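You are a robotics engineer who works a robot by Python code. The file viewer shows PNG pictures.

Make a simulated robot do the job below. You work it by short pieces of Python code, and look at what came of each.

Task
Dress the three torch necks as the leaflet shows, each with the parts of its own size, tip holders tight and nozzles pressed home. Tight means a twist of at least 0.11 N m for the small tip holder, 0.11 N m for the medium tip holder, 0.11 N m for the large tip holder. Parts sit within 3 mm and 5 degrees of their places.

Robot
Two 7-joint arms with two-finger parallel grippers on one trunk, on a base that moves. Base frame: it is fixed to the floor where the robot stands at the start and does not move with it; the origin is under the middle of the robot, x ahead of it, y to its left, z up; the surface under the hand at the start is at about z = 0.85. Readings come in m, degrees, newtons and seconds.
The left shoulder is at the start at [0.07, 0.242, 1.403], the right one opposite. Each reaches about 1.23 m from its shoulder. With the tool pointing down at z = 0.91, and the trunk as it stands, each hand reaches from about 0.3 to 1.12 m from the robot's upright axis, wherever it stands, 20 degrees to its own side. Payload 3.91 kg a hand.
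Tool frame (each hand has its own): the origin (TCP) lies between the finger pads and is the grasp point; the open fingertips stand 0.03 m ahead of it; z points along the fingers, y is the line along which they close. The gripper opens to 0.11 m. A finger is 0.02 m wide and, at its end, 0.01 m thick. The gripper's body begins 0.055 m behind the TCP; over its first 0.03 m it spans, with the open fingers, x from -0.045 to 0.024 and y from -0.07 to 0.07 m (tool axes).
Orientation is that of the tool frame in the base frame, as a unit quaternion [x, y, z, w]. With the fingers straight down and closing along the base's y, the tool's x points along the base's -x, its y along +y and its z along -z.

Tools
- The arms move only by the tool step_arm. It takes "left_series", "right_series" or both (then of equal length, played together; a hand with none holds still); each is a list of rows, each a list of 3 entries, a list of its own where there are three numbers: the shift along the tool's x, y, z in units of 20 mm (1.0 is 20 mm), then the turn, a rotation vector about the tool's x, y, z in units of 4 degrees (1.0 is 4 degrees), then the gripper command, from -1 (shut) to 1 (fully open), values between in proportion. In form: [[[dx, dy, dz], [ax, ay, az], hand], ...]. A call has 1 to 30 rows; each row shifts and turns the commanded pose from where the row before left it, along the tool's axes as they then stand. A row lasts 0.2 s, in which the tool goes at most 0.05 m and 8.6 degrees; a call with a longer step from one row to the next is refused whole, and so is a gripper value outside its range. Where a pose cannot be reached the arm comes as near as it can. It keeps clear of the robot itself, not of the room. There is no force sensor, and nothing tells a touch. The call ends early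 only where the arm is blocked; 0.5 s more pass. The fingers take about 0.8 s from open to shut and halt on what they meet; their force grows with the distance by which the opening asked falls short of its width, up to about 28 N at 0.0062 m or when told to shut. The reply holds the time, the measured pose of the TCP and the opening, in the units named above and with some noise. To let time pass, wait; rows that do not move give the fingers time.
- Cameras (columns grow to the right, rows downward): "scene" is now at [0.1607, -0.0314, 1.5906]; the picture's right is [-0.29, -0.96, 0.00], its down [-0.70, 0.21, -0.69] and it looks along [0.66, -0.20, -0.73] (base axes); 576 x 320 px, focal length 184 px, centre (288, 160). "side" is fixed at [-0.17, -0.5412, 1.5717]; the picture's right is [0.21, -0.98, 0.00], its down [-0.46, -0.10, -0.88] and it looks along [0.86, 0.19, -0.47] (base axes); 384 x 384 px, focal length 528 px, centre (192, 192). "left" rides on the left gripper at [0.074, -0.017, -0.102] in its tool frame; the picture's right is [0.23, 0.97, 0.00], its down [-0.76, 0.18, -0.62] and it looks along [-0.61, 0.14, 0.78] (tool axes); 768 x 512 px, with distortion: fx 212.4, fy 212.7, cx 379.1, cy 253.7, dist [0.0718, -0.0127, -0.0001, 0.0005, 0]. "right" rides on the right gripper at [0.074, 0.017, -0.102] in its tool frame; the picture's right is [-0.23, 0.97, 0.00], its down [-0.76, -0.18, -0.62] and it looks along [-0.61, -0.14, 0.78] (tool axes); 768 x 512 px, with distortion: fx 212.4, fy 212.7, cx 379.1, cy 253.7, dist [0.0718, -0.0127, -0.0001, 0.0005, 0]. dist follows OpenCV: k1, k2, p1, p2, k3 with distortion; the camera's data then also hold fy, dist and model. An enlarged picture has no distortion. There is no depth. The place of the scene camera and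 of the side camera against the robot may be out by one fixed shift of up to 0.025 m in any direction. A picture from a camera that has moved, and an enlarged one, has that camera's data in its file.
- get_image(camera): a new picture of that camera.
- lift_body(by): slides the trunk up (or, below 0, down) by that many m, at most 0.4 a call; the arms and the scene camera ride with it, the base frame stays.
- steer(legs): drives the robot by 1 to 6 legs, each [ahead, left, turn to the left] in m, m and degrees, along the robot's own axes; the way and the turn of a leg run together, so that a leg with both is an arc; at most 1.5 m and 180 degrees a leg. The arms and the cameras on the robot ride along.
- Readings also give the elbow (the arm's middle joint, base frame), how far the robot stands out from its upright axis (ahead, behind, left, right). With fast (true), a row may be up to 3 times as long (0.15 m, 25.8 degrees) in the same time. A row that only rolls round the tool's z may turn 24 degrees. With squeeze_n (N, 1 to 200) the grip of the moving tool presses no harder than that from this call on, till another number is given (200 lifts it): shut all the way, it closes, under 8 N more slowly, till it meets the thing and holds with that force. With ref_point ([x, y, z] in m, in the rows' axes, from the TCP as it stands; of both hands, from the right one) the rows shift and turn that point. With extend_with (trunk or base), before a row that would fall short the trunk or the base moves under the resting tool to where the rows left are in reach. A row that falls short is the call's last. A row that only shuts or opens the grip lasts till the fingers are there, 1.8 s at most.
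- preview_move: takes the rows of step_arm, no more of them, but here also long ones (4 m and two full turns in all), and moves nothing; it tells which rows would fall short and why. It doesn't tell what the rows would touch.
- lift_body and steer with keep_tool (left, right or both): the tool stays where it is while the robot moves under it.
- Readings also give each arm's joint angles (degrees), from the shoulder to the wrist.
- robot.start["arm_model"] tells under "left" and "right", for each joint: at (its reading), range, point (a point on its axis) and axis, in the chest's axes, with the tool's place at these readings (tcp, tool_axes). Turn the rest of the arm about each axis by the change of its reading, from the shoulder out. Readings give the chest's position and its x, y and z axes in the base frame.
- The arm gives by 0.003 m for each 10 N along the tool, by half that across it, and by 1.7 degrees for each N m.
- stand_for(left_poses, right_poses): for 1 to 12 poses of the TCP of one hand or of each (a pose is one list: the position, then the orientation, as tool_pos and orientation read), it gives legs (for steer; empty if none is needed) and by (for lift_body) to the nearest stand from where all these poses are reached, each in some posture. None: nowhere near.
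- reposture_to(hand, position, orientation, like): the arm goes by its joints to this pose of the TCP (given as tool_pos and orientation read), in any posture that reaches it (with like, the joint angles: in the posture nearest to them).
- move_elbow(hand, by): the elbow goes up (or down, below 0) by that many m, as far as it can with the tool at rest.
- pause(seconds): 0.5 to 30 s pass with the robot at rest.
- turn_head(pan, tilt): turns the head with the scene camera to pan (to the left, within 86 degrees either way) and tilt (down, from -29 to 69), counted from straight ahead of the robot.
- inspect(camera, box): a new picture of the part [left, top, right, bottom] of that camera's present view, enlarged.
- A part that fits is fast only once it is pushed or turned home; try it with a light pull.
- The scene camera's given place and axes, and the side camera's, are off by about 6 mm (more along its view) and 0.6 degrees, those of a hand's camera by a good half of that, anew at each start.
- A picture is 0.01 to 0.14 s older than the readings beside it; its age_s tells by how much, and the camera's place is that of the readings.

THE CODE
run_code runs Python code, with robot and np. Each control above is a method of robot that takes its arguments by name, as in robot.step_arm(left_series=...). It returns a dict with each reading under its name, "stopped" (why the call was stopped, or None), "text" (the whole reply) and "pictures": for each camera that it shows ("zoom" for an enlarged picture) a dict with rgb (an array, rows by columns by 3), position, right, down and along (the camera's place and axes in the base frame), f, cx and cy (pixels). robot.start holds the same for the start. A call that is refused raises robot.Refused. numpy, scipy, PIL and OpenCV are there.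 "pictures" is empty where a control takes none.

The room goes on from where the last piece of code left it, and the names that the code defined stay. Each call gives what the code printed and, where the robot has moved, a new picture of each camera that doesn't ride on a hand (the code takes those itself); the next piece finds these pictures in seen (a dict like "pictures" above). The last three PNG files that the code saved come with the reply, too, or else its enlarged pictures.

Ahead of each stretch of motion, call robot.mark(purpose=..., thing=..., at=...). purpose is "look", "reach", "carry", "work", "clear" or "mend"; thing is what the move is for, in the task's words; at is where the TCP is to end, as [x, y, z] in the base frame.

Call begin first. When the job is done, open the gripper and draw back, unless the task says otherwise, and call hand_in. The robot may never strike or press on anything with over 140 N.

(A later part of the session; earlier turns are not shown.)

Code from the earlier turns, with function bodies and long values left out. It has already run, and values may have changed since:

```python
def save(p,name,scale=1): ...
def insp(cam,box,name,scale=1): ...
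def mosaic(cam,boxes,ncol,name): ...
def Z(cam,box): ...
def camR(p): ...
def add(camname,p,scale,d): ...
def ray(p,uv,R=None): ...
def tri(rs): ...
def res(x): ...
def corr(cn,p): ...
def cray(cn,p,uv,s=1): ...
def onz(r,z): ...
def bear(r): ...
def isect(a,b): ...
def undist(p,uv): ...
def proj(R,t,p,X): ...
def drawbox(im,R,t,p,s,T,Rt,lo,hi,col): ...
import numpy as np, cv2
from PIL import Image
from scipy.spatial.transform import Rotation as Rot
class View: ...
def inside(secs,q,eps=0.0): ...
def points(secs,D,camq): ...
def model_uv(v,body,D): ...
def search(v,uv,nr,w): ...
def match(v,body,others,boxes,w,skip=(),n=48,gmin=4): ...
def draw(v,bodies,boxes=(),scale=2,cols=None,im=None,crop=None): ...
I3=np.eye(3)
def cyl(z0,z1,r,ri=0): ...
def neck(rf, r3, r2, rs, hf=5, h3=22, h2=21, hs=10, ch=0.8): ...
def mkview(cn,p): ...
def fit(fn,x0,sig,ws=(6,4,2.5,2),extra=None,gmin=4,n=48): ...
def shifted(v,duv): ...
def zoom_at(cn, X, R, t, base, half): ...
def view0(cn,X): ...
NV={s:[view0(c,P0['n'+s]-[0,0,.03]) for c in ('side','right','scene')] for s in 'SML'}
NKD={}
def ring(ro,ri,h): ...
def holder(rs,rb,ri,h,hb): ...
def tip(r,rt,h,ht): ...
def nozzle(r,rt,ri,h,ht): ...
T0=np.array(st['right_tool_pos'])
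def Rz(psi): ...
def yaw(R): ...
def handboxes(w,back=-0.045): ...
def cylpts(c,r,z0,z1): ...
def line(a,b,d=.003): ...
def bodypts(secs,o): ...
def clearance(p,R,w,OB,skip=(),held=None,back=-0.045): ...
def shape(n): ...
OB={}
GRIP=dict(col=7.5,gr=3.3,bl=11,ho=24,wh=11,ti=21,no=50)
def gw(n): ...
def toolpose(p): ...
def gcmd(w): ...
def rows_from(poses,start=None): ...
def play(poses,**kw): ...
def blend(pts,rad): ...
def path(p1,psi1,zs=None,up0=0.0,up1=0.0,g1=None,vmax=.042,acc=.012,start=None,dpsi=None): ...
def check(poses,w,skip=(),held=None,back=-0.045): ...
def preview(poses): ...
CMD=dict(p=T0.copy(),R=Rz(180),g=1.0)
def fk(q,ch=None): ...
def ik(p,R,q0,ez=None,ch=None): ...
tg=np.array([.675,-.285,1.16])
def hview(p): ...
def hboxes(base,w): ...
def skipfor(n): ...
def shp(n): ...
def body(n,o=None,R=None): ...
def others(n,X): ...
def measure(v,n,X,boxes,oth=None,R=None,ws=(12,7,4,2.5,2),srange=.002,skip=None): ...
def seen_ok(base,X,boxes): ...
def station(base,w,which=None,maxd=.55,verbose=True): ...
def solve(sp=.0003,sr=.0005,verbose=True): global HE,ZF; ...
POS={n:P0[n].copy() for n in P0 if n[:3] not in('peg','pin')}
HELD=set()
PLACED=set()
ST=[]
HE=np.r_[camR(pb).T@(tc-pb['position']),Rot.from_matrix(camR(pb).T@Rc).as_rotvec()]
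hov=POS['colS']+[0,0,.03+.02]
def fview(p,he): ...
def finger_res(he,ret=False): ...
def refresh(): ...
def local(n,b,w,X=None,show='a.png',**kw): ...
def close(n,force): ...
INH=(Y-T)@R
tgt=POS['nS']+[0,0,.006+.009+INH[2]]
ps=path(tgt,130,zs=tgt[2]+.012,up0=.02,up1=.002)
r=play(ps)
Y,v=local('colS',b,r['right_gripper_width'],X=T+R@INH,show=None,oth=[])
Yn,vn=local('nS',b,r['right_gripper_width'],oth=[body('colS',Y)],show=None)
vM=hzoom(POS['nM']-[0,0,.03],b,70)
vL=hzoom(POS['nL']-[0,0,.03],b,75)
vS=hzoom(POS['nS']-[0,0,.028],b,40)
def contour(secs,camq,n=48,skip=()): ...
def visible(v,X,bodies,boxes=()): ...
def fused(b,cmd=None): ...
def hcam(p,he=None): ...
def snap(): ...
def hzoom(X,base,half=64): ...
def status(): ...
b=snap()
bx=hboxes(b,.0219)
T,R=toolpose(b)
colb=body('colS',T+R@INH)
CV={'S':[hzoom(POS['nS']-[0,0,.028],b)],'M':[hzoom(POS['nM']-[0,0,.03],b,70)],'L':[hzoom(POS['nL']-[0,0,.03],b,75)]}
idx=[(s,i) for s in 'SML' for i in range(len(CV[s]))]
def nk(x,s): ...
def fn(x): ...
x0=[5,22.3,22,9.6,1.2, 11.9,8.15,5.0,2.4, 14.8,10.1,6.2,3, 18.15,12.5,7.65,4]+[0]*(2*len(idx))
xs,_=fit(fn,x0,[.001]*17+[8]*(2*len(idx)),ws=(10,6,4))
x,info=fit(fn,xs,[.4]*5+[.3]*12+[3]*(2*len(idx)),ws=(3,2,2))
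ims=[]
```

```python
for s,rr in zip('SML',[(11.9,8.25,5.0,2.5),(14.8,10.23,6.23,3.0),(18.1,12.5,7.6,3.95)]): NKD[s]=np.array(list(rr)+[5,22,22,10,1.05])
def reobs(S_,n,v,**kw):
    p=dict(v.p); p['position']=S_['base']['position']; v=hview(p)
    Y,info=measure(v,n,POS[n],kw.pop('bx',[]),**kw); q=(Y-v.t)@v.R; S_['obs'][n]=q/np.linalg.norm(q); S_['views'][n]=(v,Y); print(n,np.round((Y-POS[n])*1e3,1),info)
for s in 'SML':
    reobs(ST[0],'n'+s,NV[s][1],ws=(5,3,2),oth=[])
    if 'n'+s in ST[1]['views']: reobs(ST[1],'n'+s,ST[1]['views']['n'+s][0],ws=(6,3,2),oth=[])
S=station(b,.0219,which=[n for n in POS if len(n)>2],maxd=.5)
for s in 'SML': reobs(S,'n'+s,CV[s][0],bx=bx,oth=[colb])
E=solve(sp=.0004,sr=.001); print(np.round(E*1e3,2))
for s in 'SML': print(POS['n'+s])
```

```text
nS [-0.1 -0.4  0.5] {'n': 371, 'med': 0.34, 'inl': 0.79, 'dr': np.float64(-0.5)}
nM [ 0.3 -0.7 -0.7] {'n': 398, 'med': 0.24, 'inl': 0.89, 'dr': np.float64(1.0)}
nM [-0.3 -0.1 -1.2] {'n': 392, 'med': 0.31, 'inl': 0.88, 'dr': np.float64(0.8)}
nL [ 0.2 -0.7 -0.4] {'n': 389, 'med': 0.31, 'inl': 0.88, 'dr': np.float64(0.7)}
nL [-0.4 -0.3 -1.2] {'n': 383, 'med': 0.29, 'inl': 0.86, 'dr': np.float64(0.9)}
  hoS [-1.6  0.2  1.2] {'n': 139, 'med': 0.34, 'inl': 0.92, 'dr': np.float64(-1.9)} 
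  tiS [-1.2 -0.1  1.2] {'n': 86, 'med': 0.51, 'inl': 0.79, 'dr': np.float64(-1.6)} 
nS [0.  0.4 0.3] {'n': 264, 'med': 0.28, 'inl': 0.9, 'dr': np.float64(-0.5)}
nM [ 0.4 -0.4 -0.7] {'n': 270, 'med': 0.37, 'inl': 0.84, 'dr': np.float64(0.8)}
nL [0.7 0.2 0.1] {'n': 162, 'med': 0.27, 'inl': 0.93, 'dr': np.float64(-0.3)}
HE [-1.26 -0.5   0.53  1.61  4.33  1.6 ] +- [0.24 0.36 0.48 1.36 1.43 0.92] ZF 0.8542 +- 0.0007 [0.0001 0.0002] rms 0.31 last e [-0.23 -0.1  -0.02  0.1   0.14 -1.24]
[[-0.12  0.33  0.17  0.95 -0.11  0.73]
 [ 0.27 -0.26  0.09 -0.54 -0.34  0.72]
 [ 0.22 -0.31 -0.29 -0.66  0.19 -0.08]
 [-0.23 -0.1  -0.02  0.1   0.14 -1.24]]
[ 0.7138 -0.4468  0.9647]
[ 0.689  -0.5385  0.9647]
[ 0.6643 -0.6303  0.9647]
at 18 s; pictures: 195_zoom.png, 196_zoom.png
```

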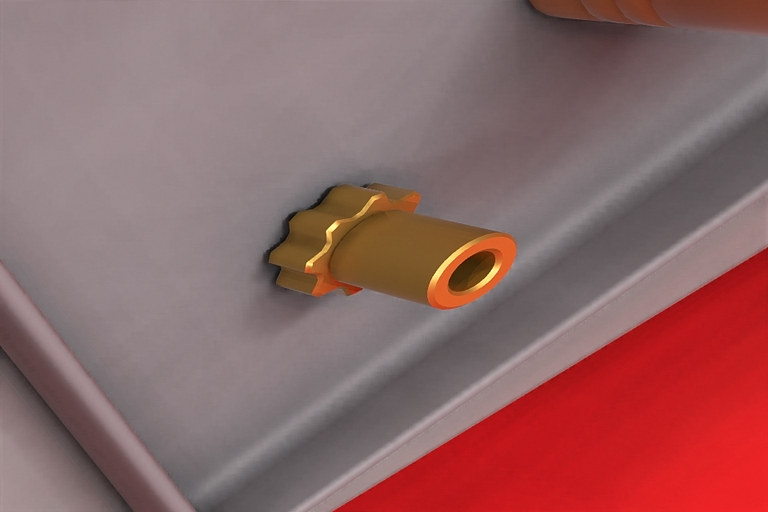

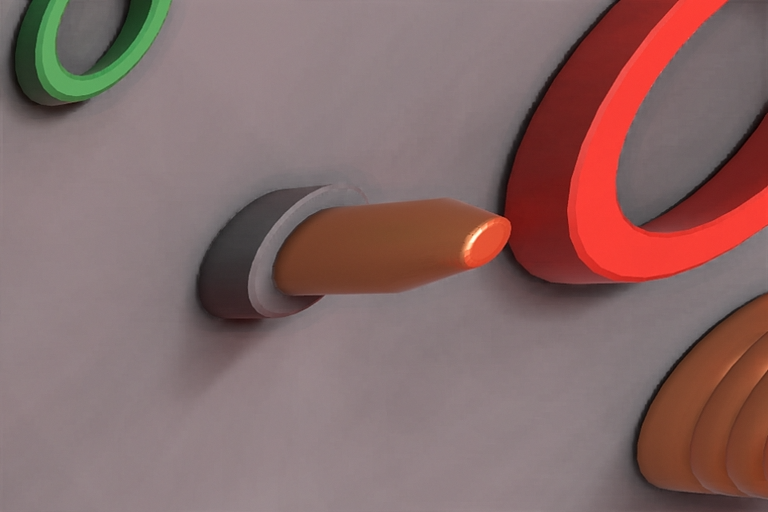

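```python
def fixz(v,mk,X,boxes,oth,skip=(),ws=(10,6,3,2,2),sz=1e-6):
    fn=lambda x:[(v,mk(X+x),oth,boxes,skip)]
    x,info=fit(fn,[0,0,0],[.003,.003,sz],ws=ws); return X+x,info
STACK={s:[] for s in 'SML'}
def stackb(s,X): return [(shp(k),X+[0,0,POS[k][2]-POS['n'+s][2]],I3) for k in STACK[s]]
def fitneck(v,s,bx,oth,sz=1e-6,ws=(10,6,3,2,2)):
    X=POS['n'+s]
    def fn(x):
        B=[body('n'+s,X+x)]; K=stackb(s,X+x)
        return [(v,B[0],K+oth,bx,())]
    x,info=fit(fn,[0,0,0],[.003,.003,sz],ws=ws); return X+x,info
def align(n,show='a.png',zc=.028):
    global INH
    s=n[-1]; b=snap(); T,R=toolpose(b); w=CMD['r']['right_gripper_width']; bx=hboxes(b,w)
    X=T+R@INH; hh=-shp(n)[0][0]*1e-3
    v=hzoom(X-[0,0,hh/2],b); nb=[body('n'+s)]+stackb(s,POS['n'+s])
    Y,i1=fixz(v,lambda o:body(n,o),X,bx,nb,skipfor(n),ws=(6,3,2,2)); Yf,_=fixz(v,lambda o:body(n,o),Y,bx,nb,skipfor(n),ws=(2,2),sz=.002)
    vn=hzoom(POS['n'+s]-[0,0,zc],b)
    N,i2=fitneck(vn,s,bx,[body(n,Y)]); Nf,_=fitneck(vn,s,bx,[body(n,Y)],sz=.002)
    f=lambda a:np.round(a*1e3,2)
    print(' part in tool',f((Y-T)@R),'free',f((Yf-T)@R),i1); print(' neck-POS',f(N-POS['n'+s]),'free',f(Nf-POS['n'+s]),i2)
    print(' offset neck-part (base)',f((N-Y)[:2]),'free',f((Nf-Yf)[:2]),'(tool)',f((np.r_[(N-Y)[:2],0]@R)[:2]),'part bottom over stud top %.1f'%((Y[2]-hh-N[2])*1e3))
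    if show: Image.fromarray(draw(vn,[body(n,Y),body('n'+s,N)]+stackb(s,N),bx,scale=1.25)).save(show)
    AL.update(Y=Y,N=N,Yf=Yf,Nf=Nf,b=b,v=v,vn=vn,T=T,R=R)
    return (N-Y)[:2]
AL={}
INH=np.array([0,0,.0228])
d=align('colS',show=None)
def vert(dz,dxy=(0,0),vmax=.012,acc=.005,g=None,frac=.35):
    p0=CMD['p']; L=abs(dz); s=np.linspace(0,L,200); ds=s[1]
    v=np.minimum(vmax,np.minimum(np.sqrt(2*acc*(s+ds/2)),np.sqrt(2*acc*(L-s+ds/2)))); t=np.r_[0,np.cumsum(2*ds/(v[1:]+v[:-1]))]; N=int(np.ceil(t[-1]))
    out=[]
    for k in range(1,N+1):
        u=np.interp(t[-1]*k/N,t,s)/L; out.append((p0+np.r_[np.array(dxy)*min(1,u/frac),dz*u],CMD['R'],CMD['g'] if g is None else g))
    return out
zb=AL['Y'][2]-.00905
r=play(vert((POS['nS'][2]-.032+.004)-zb,d)); b=status(); d=align('colS',zc=.035)
```

```text
part in tool [ 0.08 -0.07 22.8 ] free [-0.05 -0.1  23.02] {'n': 117, 'med': 0.34, 'inl': 0.96}
 neck-POS [0.25 0.15 0.  ] free [0.15 0.34 0.54] {'n': 260, 'med': 0.35, 'inl': 0.87}
 offset neck-part (base) [0.28 0.22] free [0.12 0.53] (tool) [-0.01  0.35] part bottom over stud top 6.1
t=19.5 cmd [ 0.7142 -0.4467  0.9686] psi 130.0 | read [ 0.4 -0.5  1.2] cam [ 0.6 -0.5  1. ] rot [ 0.08  0.12 -0.25] w 0.0219 j [  67   66  -87  103 -104   75  -91]
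 part in tool [ 0.06 -0.07 22.8 ] free [-0.02 -0.09 22.95] {'n': 93, 'med': 0.25, 'inl': 0.86}
 neck-POS [ 0.31 -0.02 -0.  ] free [ 0.37 -0.13 -0.28] {'n': 287, 'med': 0.54, 'inl': 0.77}
 offset neck-part (base) [-0.02 -0.16] free [ 0.   -0.19] (tool) [-0.11 -0.11] part bottom over stud top -27.9
at 20 s; pictures: scene, side, a.png
```

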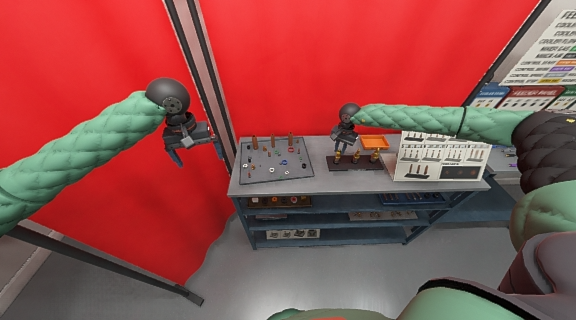

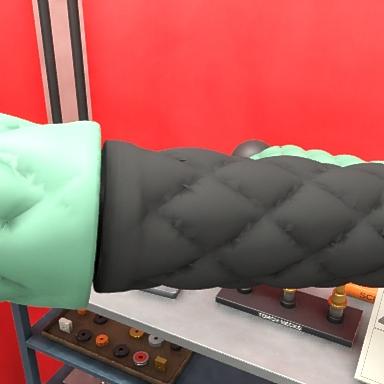

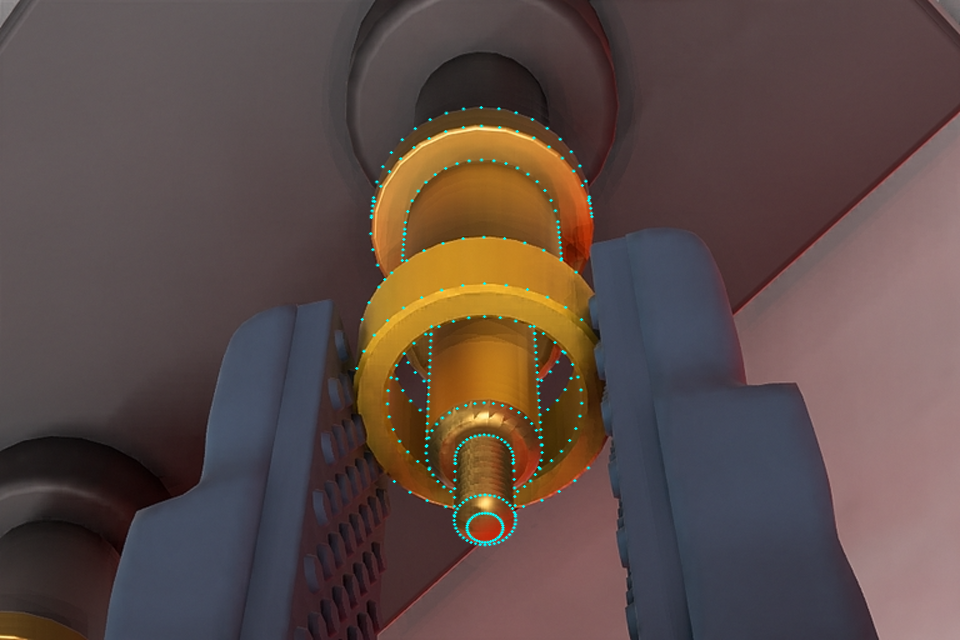

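```python
zb=AL['Y'][2]-.00905
r=play(vert((POS['nS'][2]-.054+.0003)-zb,d*.7,vmax=.008,acc=.004)); b=status(); d=align('colS',zc=.035)
```

```text
t=20.9 cmd [ 0.7142 -0.4469  0.9429] psi 130.0 | read [-1.4 -0.2  0.4] cam [-0.3 -0.6  0.5] rot [-0.12 -0.25 -0.26] w 0.0218 j [  66   65  -87  102 -105   73  -91]
 part in tool [ 0.25 -0.06 22.8 ] free [ 0.32 -0.05 22.64] {'n': 62, 'med': 0.49, 'inl': 0.81}
 neck-POS [ 0.13 -0.3  -0.  ] free [ 0.28 -0.58 -0.55] {'n': 282, 'med': 0.55, 'inl': 0.7}
 offset neck-part (base) [-0.22 -0.4 ] free [-0.03 -0.75] (tool) [-0.17 -0.42] part bottom over stud top -53.6
at 21 s; pictures: scene, side, a.png
```

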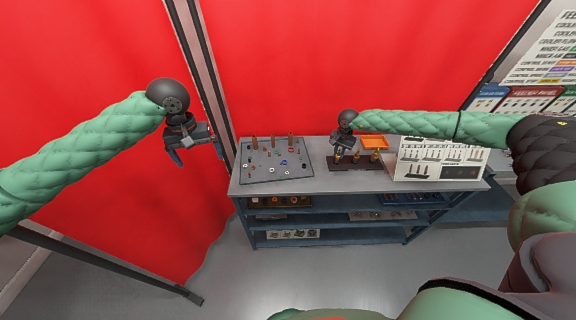

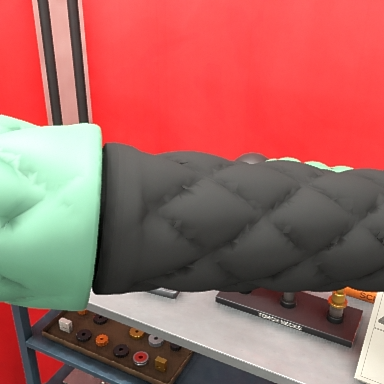

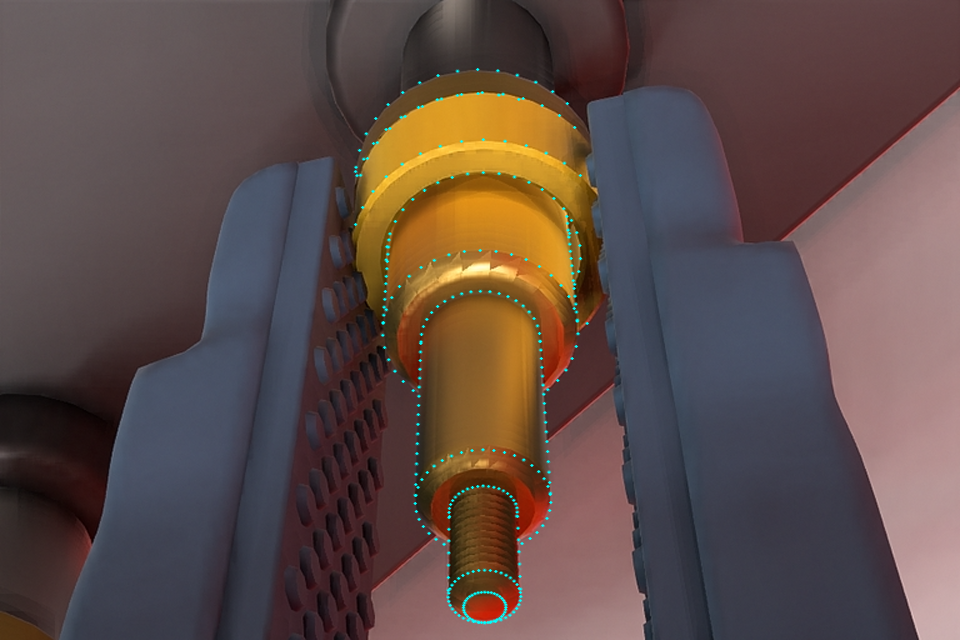

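```python
NAME=dict(col='collar',gr='green ring',bl='black sleeve',ho='tip holder',wh='white diffuser',ti='contact tip',no='nozzle'); SZ=dict(S='small',M='medium',L='large')
def thing(n): return SZ[n[-1]]+' '+NAME[n[:-1]]
def L3(x): return [float(round(a,4)) for a in x]
def hgt(n): return -shp(n)[0][0]*1e-3
def topz(s): return max([POS['n'+s][2]]+[POS[k][2] for k in STACK[s]])
def release(n,wopen,ztop):
    s=n[-1]; robot.mark(purpose='clear',thing=thing(n),at=L3(np.r_[CMD['p'][:2],max(topz(s),ztop)+.04]))
    r=play([(CMD['p'],CMD['R'],gcmd(wopen))]); HELD.discard(n); PLACED.add(n); STACK[s].append(n); POS[n]=np.r_[POS['n'+s][:2],ztop]; refresh(); return r
def grasp_pt(n,psi,X=None,xoff=0,depth=None):
    X=POS[n] if X is None else X; depth=GRIP[n[:-1]] if depth is None else depth
    return X+[0,0,.03-depth*1e-3]-Rz(psi)[:,0]*xoff
def reach(n,psi,frm,xoff=0,depth=None,gap=.009,hover=.016,zs=None,minc=.003):
    gp=grasp_pt(n,psi,None,xoff,depth); hv=np.r_[gp[:2],POS[n][2]+.03+hover]; w=gw(n)+gap
    up0=max(topz(frm)+.03+.004-CMD['p'][2],0.002); z0=max(CMD['p'][2]+up0+.015,zs or 0)
    for z in z0+np.arange(0,.08,.01):
        ps=path(hv,psi,zs=z,up0=up0,up1=.012,g1=gcmd(w))
        k=[i for i,q in enumerate(ps) if q[0][2]>=CMD['p'][2]+up0-1e-4][0]
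        ps=[(p,R,g if i>k else CMD['g']) for i,(p,R,g) in enumerate(ps)]
        sv=dict(CMD); CMD['p'],CMD['R']=ps[k][:2]; c=check(ps[k+1:],max(w,(sv['g']+1)*.055)); CMD.update(sv)
        if c[0]>.010: break
    else:
        z=z0+.02; ps=path(hv,psi,zs=z,up0=up0,up1=.012,g1=gcmd(w)); k=[i for i,q in enumerate(ps) if q[0][2]>=CMD['p'][2]+up0-1e-4][0]
        ps=[(p,R,g if i>k else CMD['g']) for i,(p,R,g) in enumerate(ps)]
    c0=check(ps,None); pv=preview(ps); cg=clearance(gp,Rz(psi),w,OB,skip=(n,'sock'+n[-1]) if n[:2]=='ti' else (n,))
    print('reach',n,'rows',len(ps),'zs %.3f'%z,'clear',c,c0,'at grasp',cg,pv)
    assert c0[0]>minc and 'every row' in pv
    robot.mark(purpose='reach',thing=thing(n),at=L3(gp)); play(ps); PK.update(n=n,psi=psi,xoff=xoff,depth=depth)
    return look(n)
PK={}
def look(n,show='a.png',ws=(12,7,4,2.5,2)):
    b=status(); w=CMD['r']['right_gripper_width']; bx=hboxes(b,w); X=POS[n]; T,R=toolpose(b)
    v=hzoom(X-[0,0,hgt(n)/2],b,64 if n[:2]!='no' else 90); oth=others(n,X)
    Y,info=fixz(v,lambda o:body(n,o),X,bx,oth,skipfor(n),ws=ws); Yf,_=fixz(v,lambda o:body(n,o),Y,bx,oth,skipfor(n),ws=(2,2),sz=.002)
    print(' ',n,'seen-POS',np.round((Y-X)*1e3,2),'free',np.round((Yf-X)*1e3,2),'in tool',np.round((Y-T)@R*1e3,2),info)
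    if show: Image.fromarray(draw(v,[body(n,Y)],bx,scale=1.25)).save(show)
    PK.update(Y=Y,Yf=Yf,info=info,b=b,v=v,T=T,R=R,ok=info['inl']>.65 and info['n']>40 and np.linalg.norm(Y-X)<.003); return b
zt=POS['nS'][2]-.054+.0005+.00905
release('colS',gw('colS')+.010,zt)
b=reach('colM',90,'S')
S=station(b,CMD['r']['right_gripper_width'],maxd=.33); E=solve(sp=.0004,sr=.001)
```

```text
reach colM rows 13 zs 1.014 clear (np.float64(0.0126), 'nS', 2, 0) (np.float64(0.0047), 'colS', 2, 0) at grasp (np.float64(0.0156), 'pegS', 0) every row is in reach
t=25.2 cmd [ 0.7985 -0.1898  0.9092] psi 90.0 | read [ 0.5 -0.3  0.2] cam [-0.7 -0.7 -0.4] rot [-0.1  -0.   -0.09] w 0.0387 j [  65   40  -86   92 -110   79  -37]
  colM seen-POS [-0.63 -0.13 -0.  ] free [-0.68 -0.35 -0.44] in tool [-0.05 -0.64 46.  ] {'n': 150, 'med': 0.32, 'inl': 0.93}
  colL [-0.7 -0.3 -0.5] {'n': 154, 'med': 0.16, 'inl': 0.98, 'dr': np.float64(0.3)} 
  colM [-0.7 -0.3 -0.4] {'n': 149, 'med': 0.21, 'inl': 0.93, 'dr': np.float64(0.6)} 
  grL [-2.2 -0.7 -0. ] {'n': 146, 'med': 0.56, 'inl': 0.75, 'dr': np.float64(-0.7)} 
  grM [-0.6 -0.4 -0.6] {'n': 147, 'med': 0.33, 'inl': 0.92, 'dr': np.float64(0.9)} 
  tiL [ 0.8 -1.2 -4. ] {'n': 40, 'med': 0.55, 'inl': 0.68, 'dr': np.float64(4.0)} BAD
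  whL [-0.8 -0.5 -0.6] {'n': 165, 'med': 0.28, 'inl': 0.98, 'dr': np.float64(0.8)} 
  whS [-0.8 -0.4 -0.7] {'n': 145, 'med': 0.15, 'inl': 0.98, 'dr': np.float64(1.1)} 
HE [-1.15 -0.44  0.39  1.89  3.73  1.26] +- [0.21 0.34 0.47 1.26 1.25 0.89] ZF 0.8542 +- 0.0006 [-0.      0.0002] rms 0.32 last e [ 0.31  0.16  0.34 -0.02 -0.2   0.06]
at 25 s; pictures: scene, side, a.png
```

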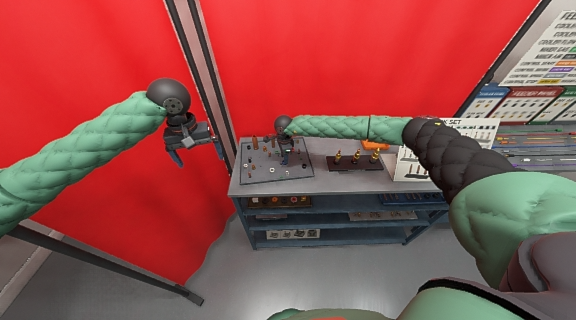

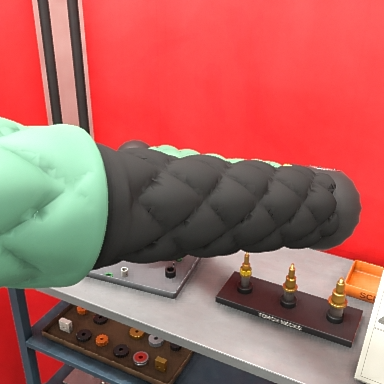

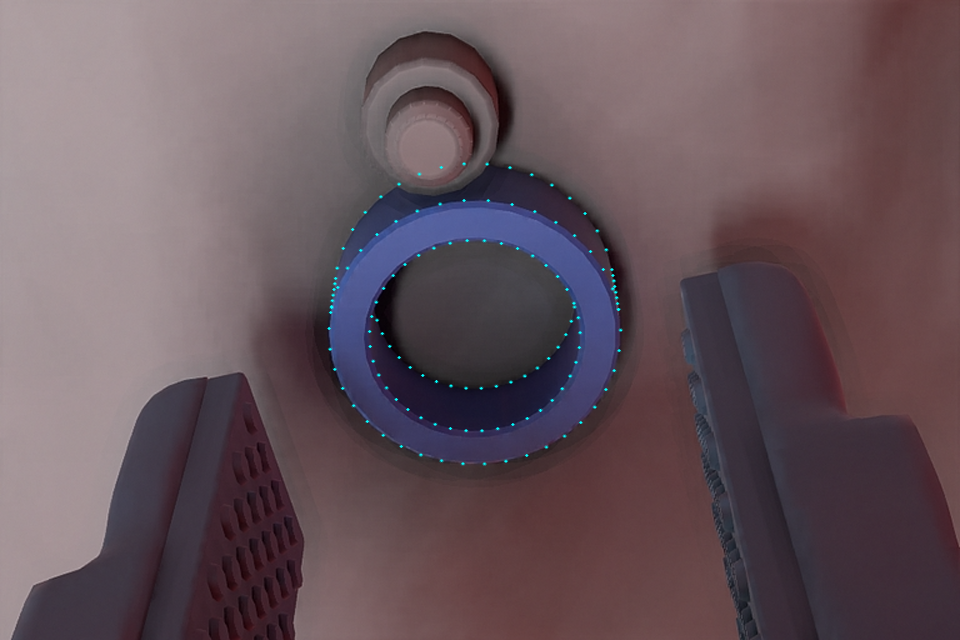

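```python
def pick(n,force=12,wtol=.004,zadj=0):
    global INH
    assert PK['ok'] and PK['n']==n
    gp=grasp_pt(n,PK['psi'],PK['Y'],PK['xoff'],PK['depth'])+[0,0,zadj]
    play(vert(gp[2]-CMD['p'][2],(gp-CMD['p'])[:2],vmax=.014,acc=.007,frac=.5))
    old=POS[n].copy(); POS[n]=PK['Y'].copy(); look(n,show=None,ws=(6,3,2,2)); assert PK['ok']
    INH=(PK['Y']-PK['T'])@PK['R']; INH[1]=0; PK['inh_free']=(PK['Yf']-PK['T'])@PK['R']
    r=close(n,force); assert -wtol<r['right_gripper_width']-gw(n)<.001
def carry(n,psi,over=.004,seat=0,up0=.02,lowest=None):
    s=n[-1]; R=Rz(psi); hh=hgt(n) if lowest is None else lowest; tgt=np.r_[POS['n'+s][:2],topz(s)+over+hh]-R@INH
    held=(max(max(a[2],a[3]) for a in shp(n))*1e-3+abs(INH[0]),INH[2]+hh); w=gw(n)
    for z in tgt[2]+np.arange(.012,.08,.008):
        ps=path(tgt,psi,zs=z,up0=up0,up1=.003)
        k=[i for i,q in enumerate(ps) if q[0][2]>=CMD['p'][2]+up0-1e-4][0]
        sv=dict(CMD); CMD['p'],CMD['R']=ps[k][:2]
        c=check(ps[k+1:],w,skip=['n'+s]+STACK[s],held=held,back=-.045); c2=check(ps[k+1:],w,held=held); CMD.update(sv)
        if c[0]>.010 and c2[0]>over*.7: break
    pv=preview(ps); print('carry',n,'rows',len(ps),'zs %.3f'%z,c,c2,pv); assert c[0]>.004 and c2[0]>over*.6 and 'every row' in pv
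    robot.mark(purpose='carry',thing=thing(n)+' onto the '+SZ[s]+' neck',at=L3(tgt+[0,0,seat-topz(s)-over if seat else 0]))
    play(ps); status()
pick('colM'); carry('colM',60,over=.006,seat=POS['nM'][2]-.054); d=align('colM')
```

```text
t=26.3 cmd [ 0.7979 -0.1899  0.8857] psi 90.0 | read [ 0.1  0.6 -0.3] cam [-0.7  0.1  0.4] rot [-0.17  0.12 -0.04] w 0.0387 j [  64   39  -86   90 -111   77  -37]
  colM seen-POS [ 0.13 -0.22  0.  ] free [ 0.14 -0.16  0.11] in tool [-0.16  0.17 22.5 ] {'n': 145, 'med': 0.26, 'inl': 0.93}
closed: w 0.0279 expected 0.0296 t 27.8
carry colM rows 14 zs 1.014 (np.float64(0.0179), 'nS', 7, 7) (np.float64(0.006), 'nM', 7, 11) every row is in reach
t=31.2 cmd [ 0.6889 -0.5384  1.0024] psi 60.0 | read [ 0.  -0.7 -1. ] cam [ 0.7 -1.5 -0.9] rot [ 0.01  0.21 -0.24] w 0.0279 j [  63   73  -80  103 -101   76  -30]
 part in tool [ 0.26 -0.06 22.5 ] free [ 0.32 -0.04 22.37] {'n': 125, 'med': 0.36, 'inl': 0.98}
 neck-POS [-0.96  0.    0.  ] free [-0.83  0.15  0.49] {'n': 297, 'med': 0.46, 'inl': 0.81}
 offset neck-part (base) [-1.04 -0.39] free [-0.95 -0.29] (tool) [-0.86 -0.7 ] part bottom over stud top 6.0
at 31 s; pictures: scene, side, a.png
```

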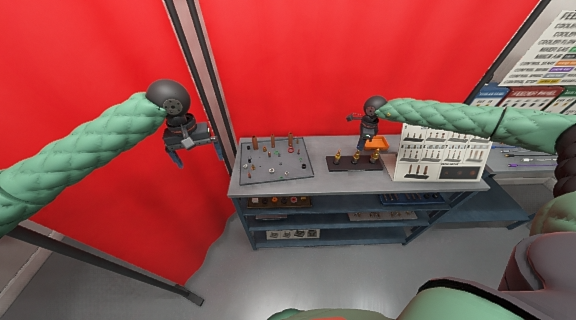

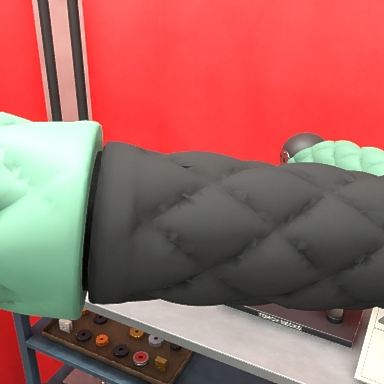

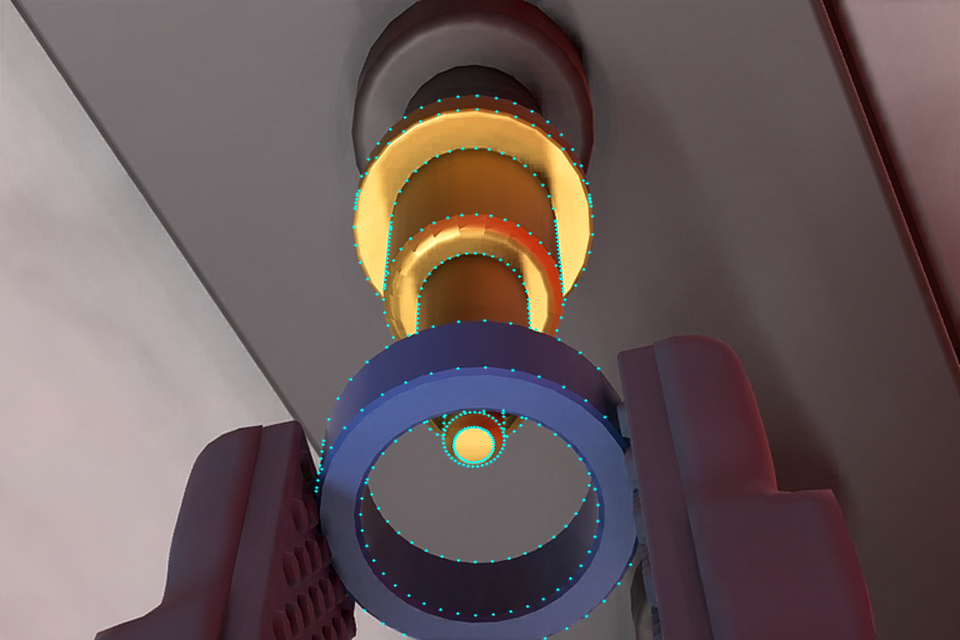

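```python
def addneck(n,extra=True):
    s=n[-1]; b=AL['b']; w=CMD['r']['right_gripper_width']
    S=station(b,w,which=[k for k in POS if len(k)>2] if extra else ['none'][:0] or ['n'+s][:0] or [n],maxd=.45,verbose=False)
    v=AL['vn']; q=(AL['N']-v.t)@v.R; S['obs']['n'+s]=q/np.linalg.norm(q)
    bx=hboxes(b,w)
    for o in 'SML':
        if o!=s and seen_ok(b,POS['n'+o]-[0,0,.03],bx):
            v=hzoom(POS['n'+o]-[0,0,.03],b,75); N,info=fitneck(v,o,bx,[],sz=.002)
            if info['inl']>.7 and info['n']>120: q=(N-v.t)@v.R; S['obs']['n'+o]=q/np.linalg.norm(q)
    print('  station obs',list(S['obs']))
addneck('colM')
zb=AL['Y'][2]-hgt('colM')
r=play(vert((POS['nM'][2]-.032+.004)-zb,d)); b=status(); d=align('colM',zc=.035)
p=Z('scene',[335,85,425,165]); save(p,'b.png',2)
```

```text
station obs ['nM']
t=32.8 cmd [ 0.6878 -0.5388  0.9684] psi 60.0 | read [-0.5  0.3 -0.3] cam [-0.  -0.3 -1.1] rot [ 0.07  0.07 -0.26] w 0.0279 j [  61   72  -80  101 -103   74  -30]
 part in tool [ 0.27 -0.06 22.5 ] free [ 0.22 -0.08 22.59] {'n': 108, 'med': 0.32, 'inl': 0.94}
 neck-POS [0.23 0.16 0.  ] free [0.48 0.44 0.79] {'n': 304, 'med': 0.6, 'inl': 0.74}
 offset neck-part (base) [1.13 0.13] free [1.42 0.44] (tool) [0.68 0.91] part bottom over stud top -28.0
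at 33 s; pictures: scene, side, a.png, b.png
```

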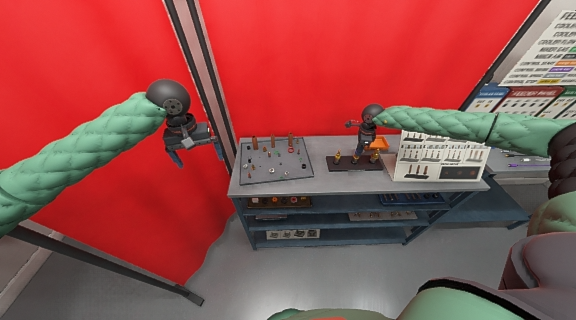

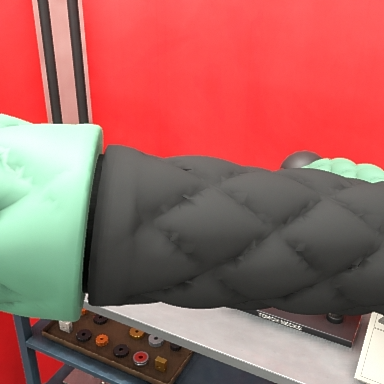

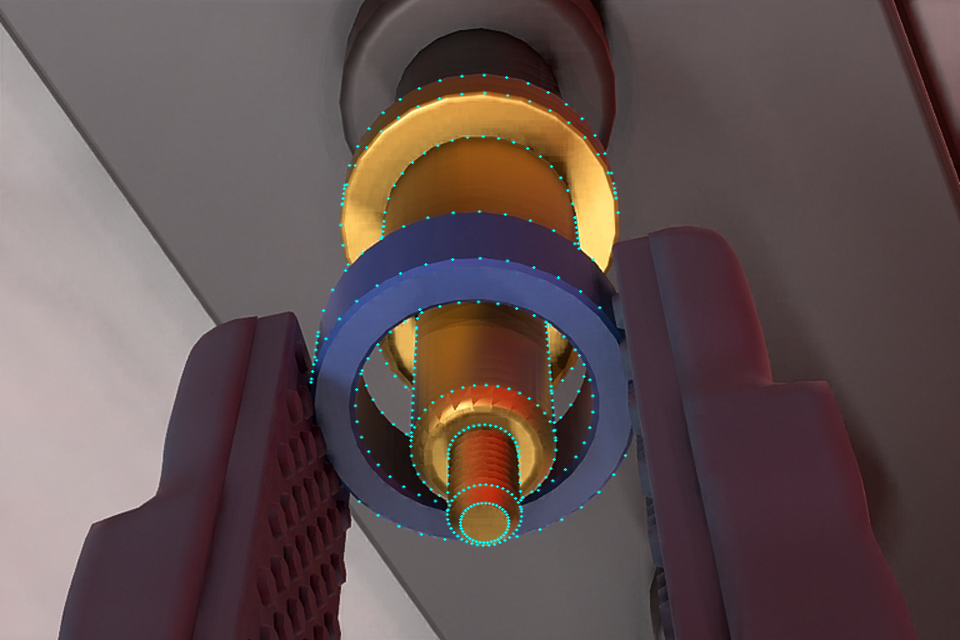

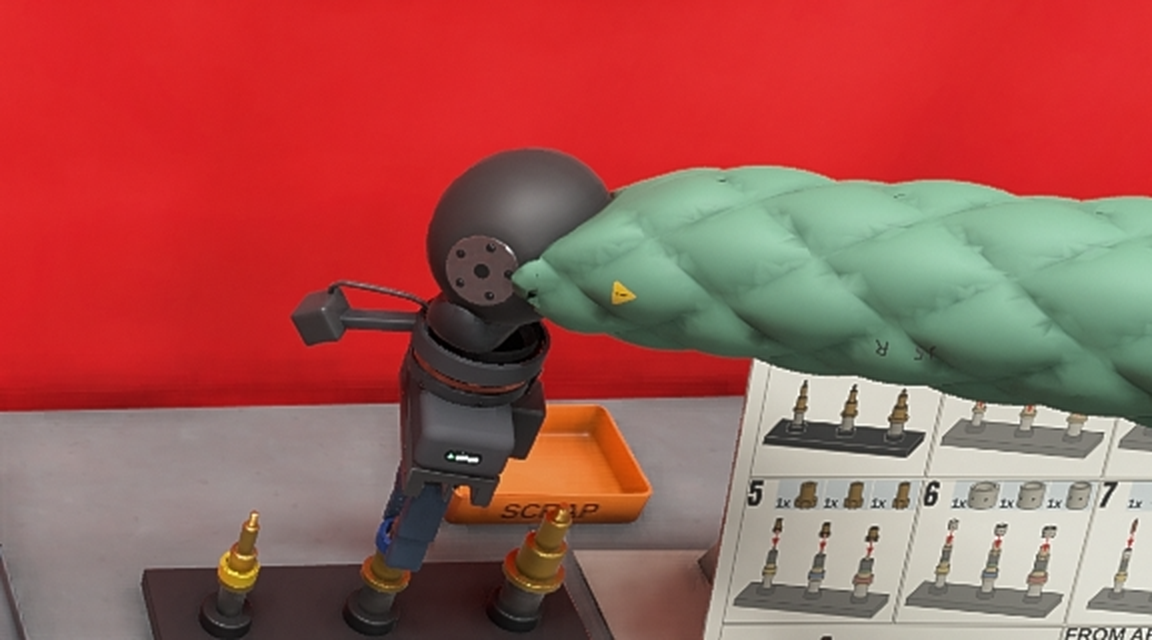

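```python
r=play(vert(-.002,d*.8,frac=1.0)); b=status(); d=align('colM',zc=.035,show=None)
if np.linalg.norm(d)<.0007:
    zb=AL['Y'][2]-hgt('colM')
    r=play(vert((POS['nM'][2]-.054+.0003)-zb,d*.7,vmax=.008,acc=.004)); b=status(); d=align('colM',zc=.035)
```

```text
t=33.4 cmd [ 0.6887 -0.5387  0.9664] psi 60.0 | read [ 0.1 -0.4  0.7] cam [-0.  -1.2  0.6] rot [ 0.05  0.2  -0.2 ] w 0.0279 j [  61   72  -80  101 -103   74  -30]
 part in tool [ 0.27 -0.07 22.5 ] free [ 0.25 -0.08 22.54] {'n': 105, 'med': 0.34, 'inl': 0.95}
 neck-POS [ 0.45  0.14 -0.  ] free [ 0.34  0.01 -0.31] {'n': 293, 'med': 0.48, 'inl': 0.77}
 offset neck-part (base) [0.51 0.  ] free [ 0.41 -0.11] (tool) [0.25 0.44] part bottom over stud top -30.0
t=34.8 cmd [ 0.6891 -0.5387  0.9427] psi 60.0 | read [ 0.7 -1.   1.1] cam [ 1.1 -0.4  0.6] rot [ 0.07  0.18 -0.24] w 0.0275 j [  62   71  -83  100 -103   71  -30]
 part in tool [ 0.03 -0.09 22.5 ] free [ 0.09 -0.07 22.38] {'n': 64, 'med': 0.4, 'inl': 0.88}
 neck-POS [ 0.39  0.13 -0.  ] free [-0.02 -0.33 -0.66] {'n': 293, 'med': 0.53, 'inl': 0.7}
 offset neck-part (base) [0.22 0.18] free [-0.24 -0.32] (tool) [0.27 0.1 ] part bottom over stud top -53.7
at 35 s; pictures: scene, side, a.png
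```

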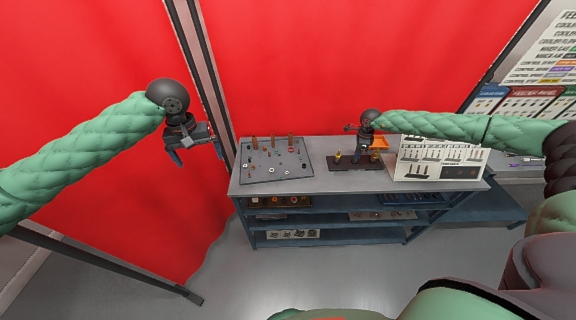

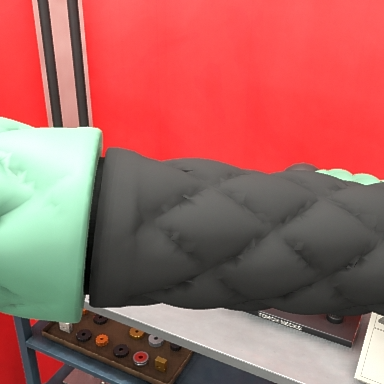

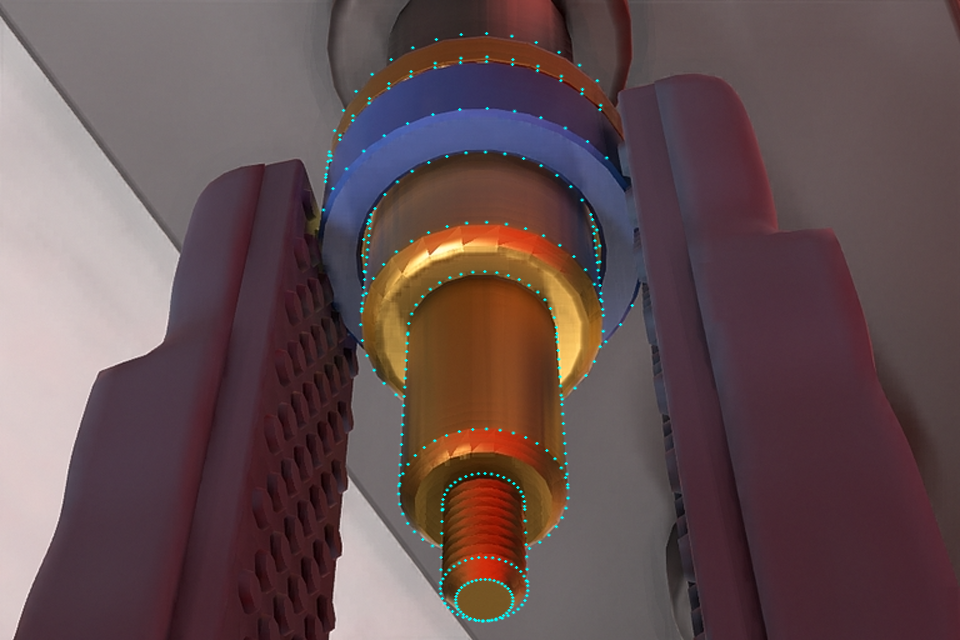

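```python
ST.pop(); addneck('colM',extra=False)
def settle(ps,n=1): return ps+[ps[-1]]*n
_path=path
def path(*a,**k): return settle(_path(*a,**k))
release('colM',gw('colM')+.012,POS['nM'][2]-.054+.0005+.00905)
b=reach('colL',-8,'M',hover=.02)
S=station(b,CMD['r']['right_gripper_width'],maxd=.33); E=solve(sp=.0004,sr=.001); refresh()
```

```text
station obs ['nM']
reach colL rows 16 zs 1.014 clear (np.float64(0.0145), 'tiS', 0, 11) (np.float64(0.0057), 'colM', 2, 0) at grasp (np.float64(0.0103), 'noM', 4) every row is in reach
t=40.2 cmd [ 0.8806 -0.2513  0.9132] psi -8.0 | read [ 0.   0.5 -1.9] cam [ 0.4  0.1 -1.6] rot [-0.12 -0.13  0.04] w 0.0455 j [  63   38  -79   78 -110   80   49]
  colL seen-POS [-0.05  0.12  0.  ] free [0.47 0.01 0.93] in tool [-0.19 -0.21 50.  ] {'n': 95, 'med': 0.38, 'inl': 0.89}
  blS [0.4 0.  0.5] {'n': 142, 'med': 0.17, 'inl': 0.87, 'dr': np.float64(-0.3)} 
  colL [0.5 0.  0.9] {'n': 94, 'med': 0.18, 'inl': 1.0, 'dr': np.float64(-1.0)} 
  grL [0.4 0.  0.9] {'n': 145, 'med': 0.45, 'inl': 0.81, 'dr': np.float64(-0.8)} 
  hoL [ 1.2 -0.1 -0.1] {'n': 24, 'med': 0.13, 'inl': 0.88, 'dr': np.float64(-0.2)} BAD
  hoS [0.4 0.3 1.5] {'n': 101, 'med': 0.76, 'inl': 0.57, 'dr': np.float64(-1.5)} BAD
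  noM [0.9 0.1 2.1] {'n': 220, 'med': 0.29, 'inl': 0.76, 'dr': np.float64(-2.2)} 
  noS [-1.2 -2.5  2. ] {'n': 174, 'med': 0.68, 'inl': 0.7, 'dr': np.float64(-3.1)} BAD
  tiL [-0.1 -1.7  1.2] {'n': 89, 'med': 0.23, 'inl': 0.74, 'dr': np.float64(-1.9)} 
HE [-1.2  -0.54  0.43  1.36  4.05  1.14] +- [0.17 0.33 0.45 1.19 1.   0.8 ] ZF 0.8543 +- 0.0005 [0.0001 0.0002] rms 0.32 last e [-0.1  -0.14 -0.32  0.1   0.06  0.24]
at 40 s; pictures: scene, side, a.png
```

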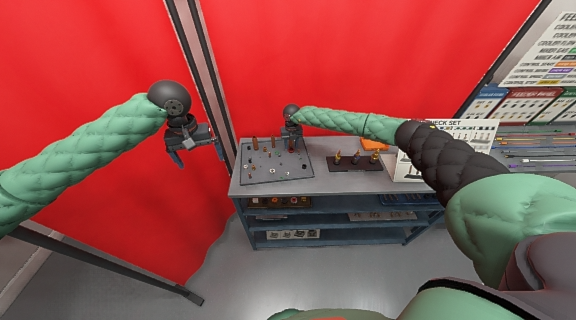

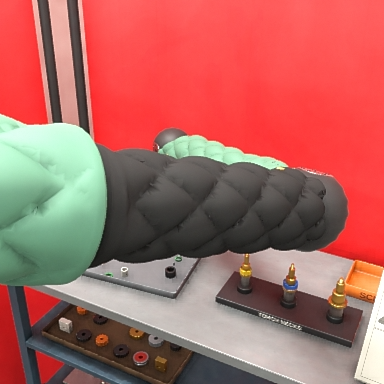

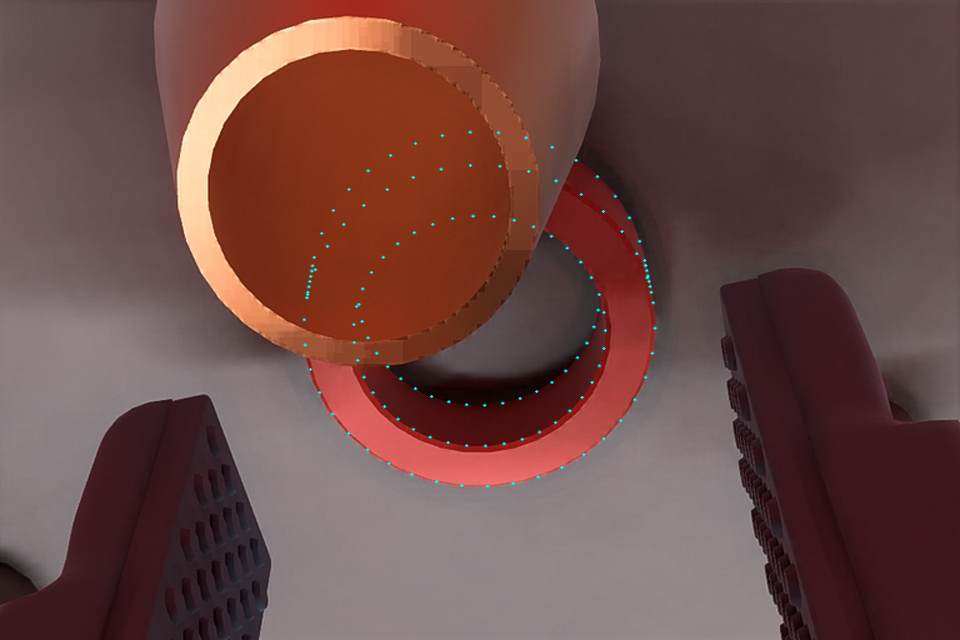

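```python
pick('colL',zadj=.0007); print(INH,PK['inh_free']); INH[2]=.5*(INH[2]+PK['inh_free'][2])
carry('colL',72,over=.006,seat=POS['nL'][2]-.054,up0=.025); d=align('colL')
```

```text
t=41.4 cmd [ 0.8805 -0.2511  0.8864] psi -8.0 | read [-0.2 -1.1 -2.5] cam [ 0.2 -1.  -1.4] rot [-0.17  0.06  0.08] w 0.0455 j [  62   37  -80   76 -111   78   48]
  colL seen-POS [-0.78  0.05  0.  ] free [-0.61  0.02  0.26] in tool [-0.76 -0.01 23.2 ] {'n': 41, 'med': 0.27, 'inl': 0.95}
closed: w 0.036 expected 0.0363 t 42.6
[-0.0008  0.      0.0232] [-0.0006 -0.      0.0229]
carry colL rows 17 zs 1.015 (np.float64(0.0158), 'tiS', 7, 0) (np.float64(0.006), 'nL', 7, 13) every row is in reach
t=46.4 cmd [ 0.6646 -0.6297  1.0029] psi 72.0 | read [ 0.6 -1.3 -0.2] cam [-0.4 -2.2 -1.3] rot [ 0.16  0.2  -0.39] w 0.036 j [ 62  79 -80  99 -98  73 -51]
 part in tool [-0.35 -0.11 23.07] free [-0.24 -0.09 22.88] {'n': 138, 'med': 0.33, 'inl': 0.95}
 neck-POS [-0.49  1.56  0.  ] free [-0.36  1.76  0.66] {'n': 292, 'med': 0.52, 'inl': 0.75}
 offset neck-part (base) [-0.43  1.07] free [-0.35  1.17] (tool) [ 0.88 -0.75] part bottom over stud top 6.0
at 46 s; pictures: scene, side, a.png
```

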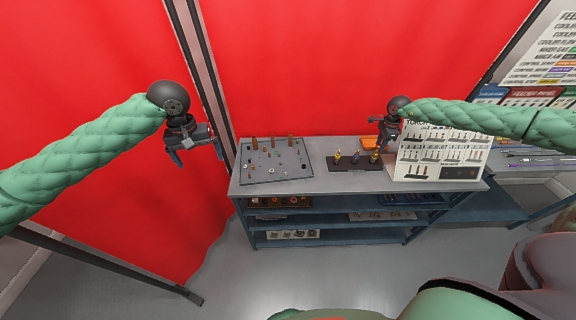

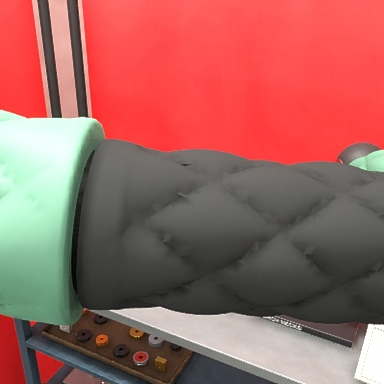

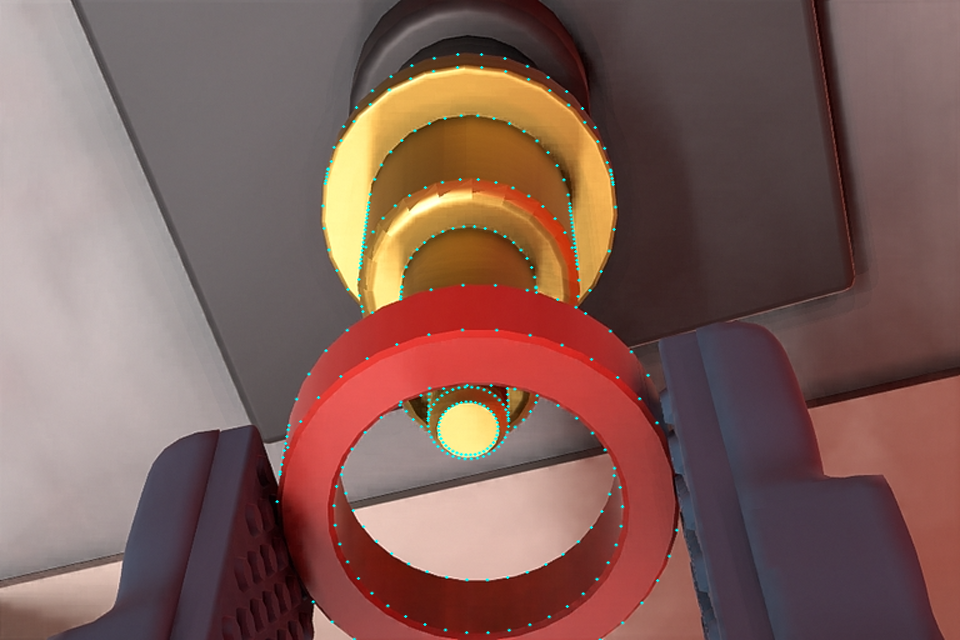

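```python
def lower_ring(n,zentry,zseat,d,tol=.0006,first=.5,zc=.035):
    zb=AL['Y'][2]-hgt(n)
    play(vert(zentry+.004-zb,d*first)); status(); d=align(n,zc=zc,show=None); k=0
    while np.linalg.norm(d)>tol and k<2:
        play(vert(-.001,d*.9,frac=1.0)); status(); d=align(n,zc=zc,show=None); k+=1
    assert np.linalg.norm(d)<tol*1.3
    zb=AL['Y'][2]-hgt(n)
    play(vert(zseat+.0003-zb,d*.8,vmax=.008,acc=.004,frac=.12)); status(); return align(n,zc=zc)
d=lower_ring('colL',POS['nL'][2]-.032,POS['nL'][2]-.054,d)
p=Z('scene',[350,85,440,175]); save(p,'b.png',1.6)
```

```text
t=47.8 cmd [ 0.6644 -0.6291  0.9689] psi 72.0 | read [ 0.  -1.3 -0.6] cam [ 0.8 -0.7 -1.5] rot [ 0.16 -0.09  0.1 ] w 0.036 j [ 60  78 -81  98 -99  70 -51]
 part in tool [-0.33 -0.09 23.07] free [-0.3  -0.09 23.02] {'n': 121, 'med': 0.34, 'inl': 0.91}
 neck-POS [-0.58  0.72  0.  ] free [-0.37  1.06  0.85] {'n': 295, 'med': 0.75, 'inl': 0.66}
 offset neck-part (base) [-0.45 -0.32] free [-0.25  0.  ] (tool) [-0.44 -0.33] part bottom over stud top -28.0
t=49.2 cmd [ 0.664  -0.6294  0.9432] psi 72.0 | read [ 1.1 -1.8  1.2] cam [ 0.6 -2.5  0.7] rot [ 0.13 -0.13  0.05] w 0.036 j [  59   77  -82   96 -100   68  -51]
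 part in tool [-0.3  -0.07 23.07] free [-0.17 -0.03 22.77] {'n': 79, 'med': 0.44, 'inl': 0.85}
 neck-POS [-0.31  0.56  0.  ] free [0.12 1.48 1.99] {'n': 167, 'med': 0.92, 'inl': 0.53}
 offset neck-part (base) [ 0.14 -0.23] free [0.49 0.58] (tool) [-0.18  0.2 ] part bottom over stud top -53.7
at 49 s; pictures: scene, side, a.png, b.png
```

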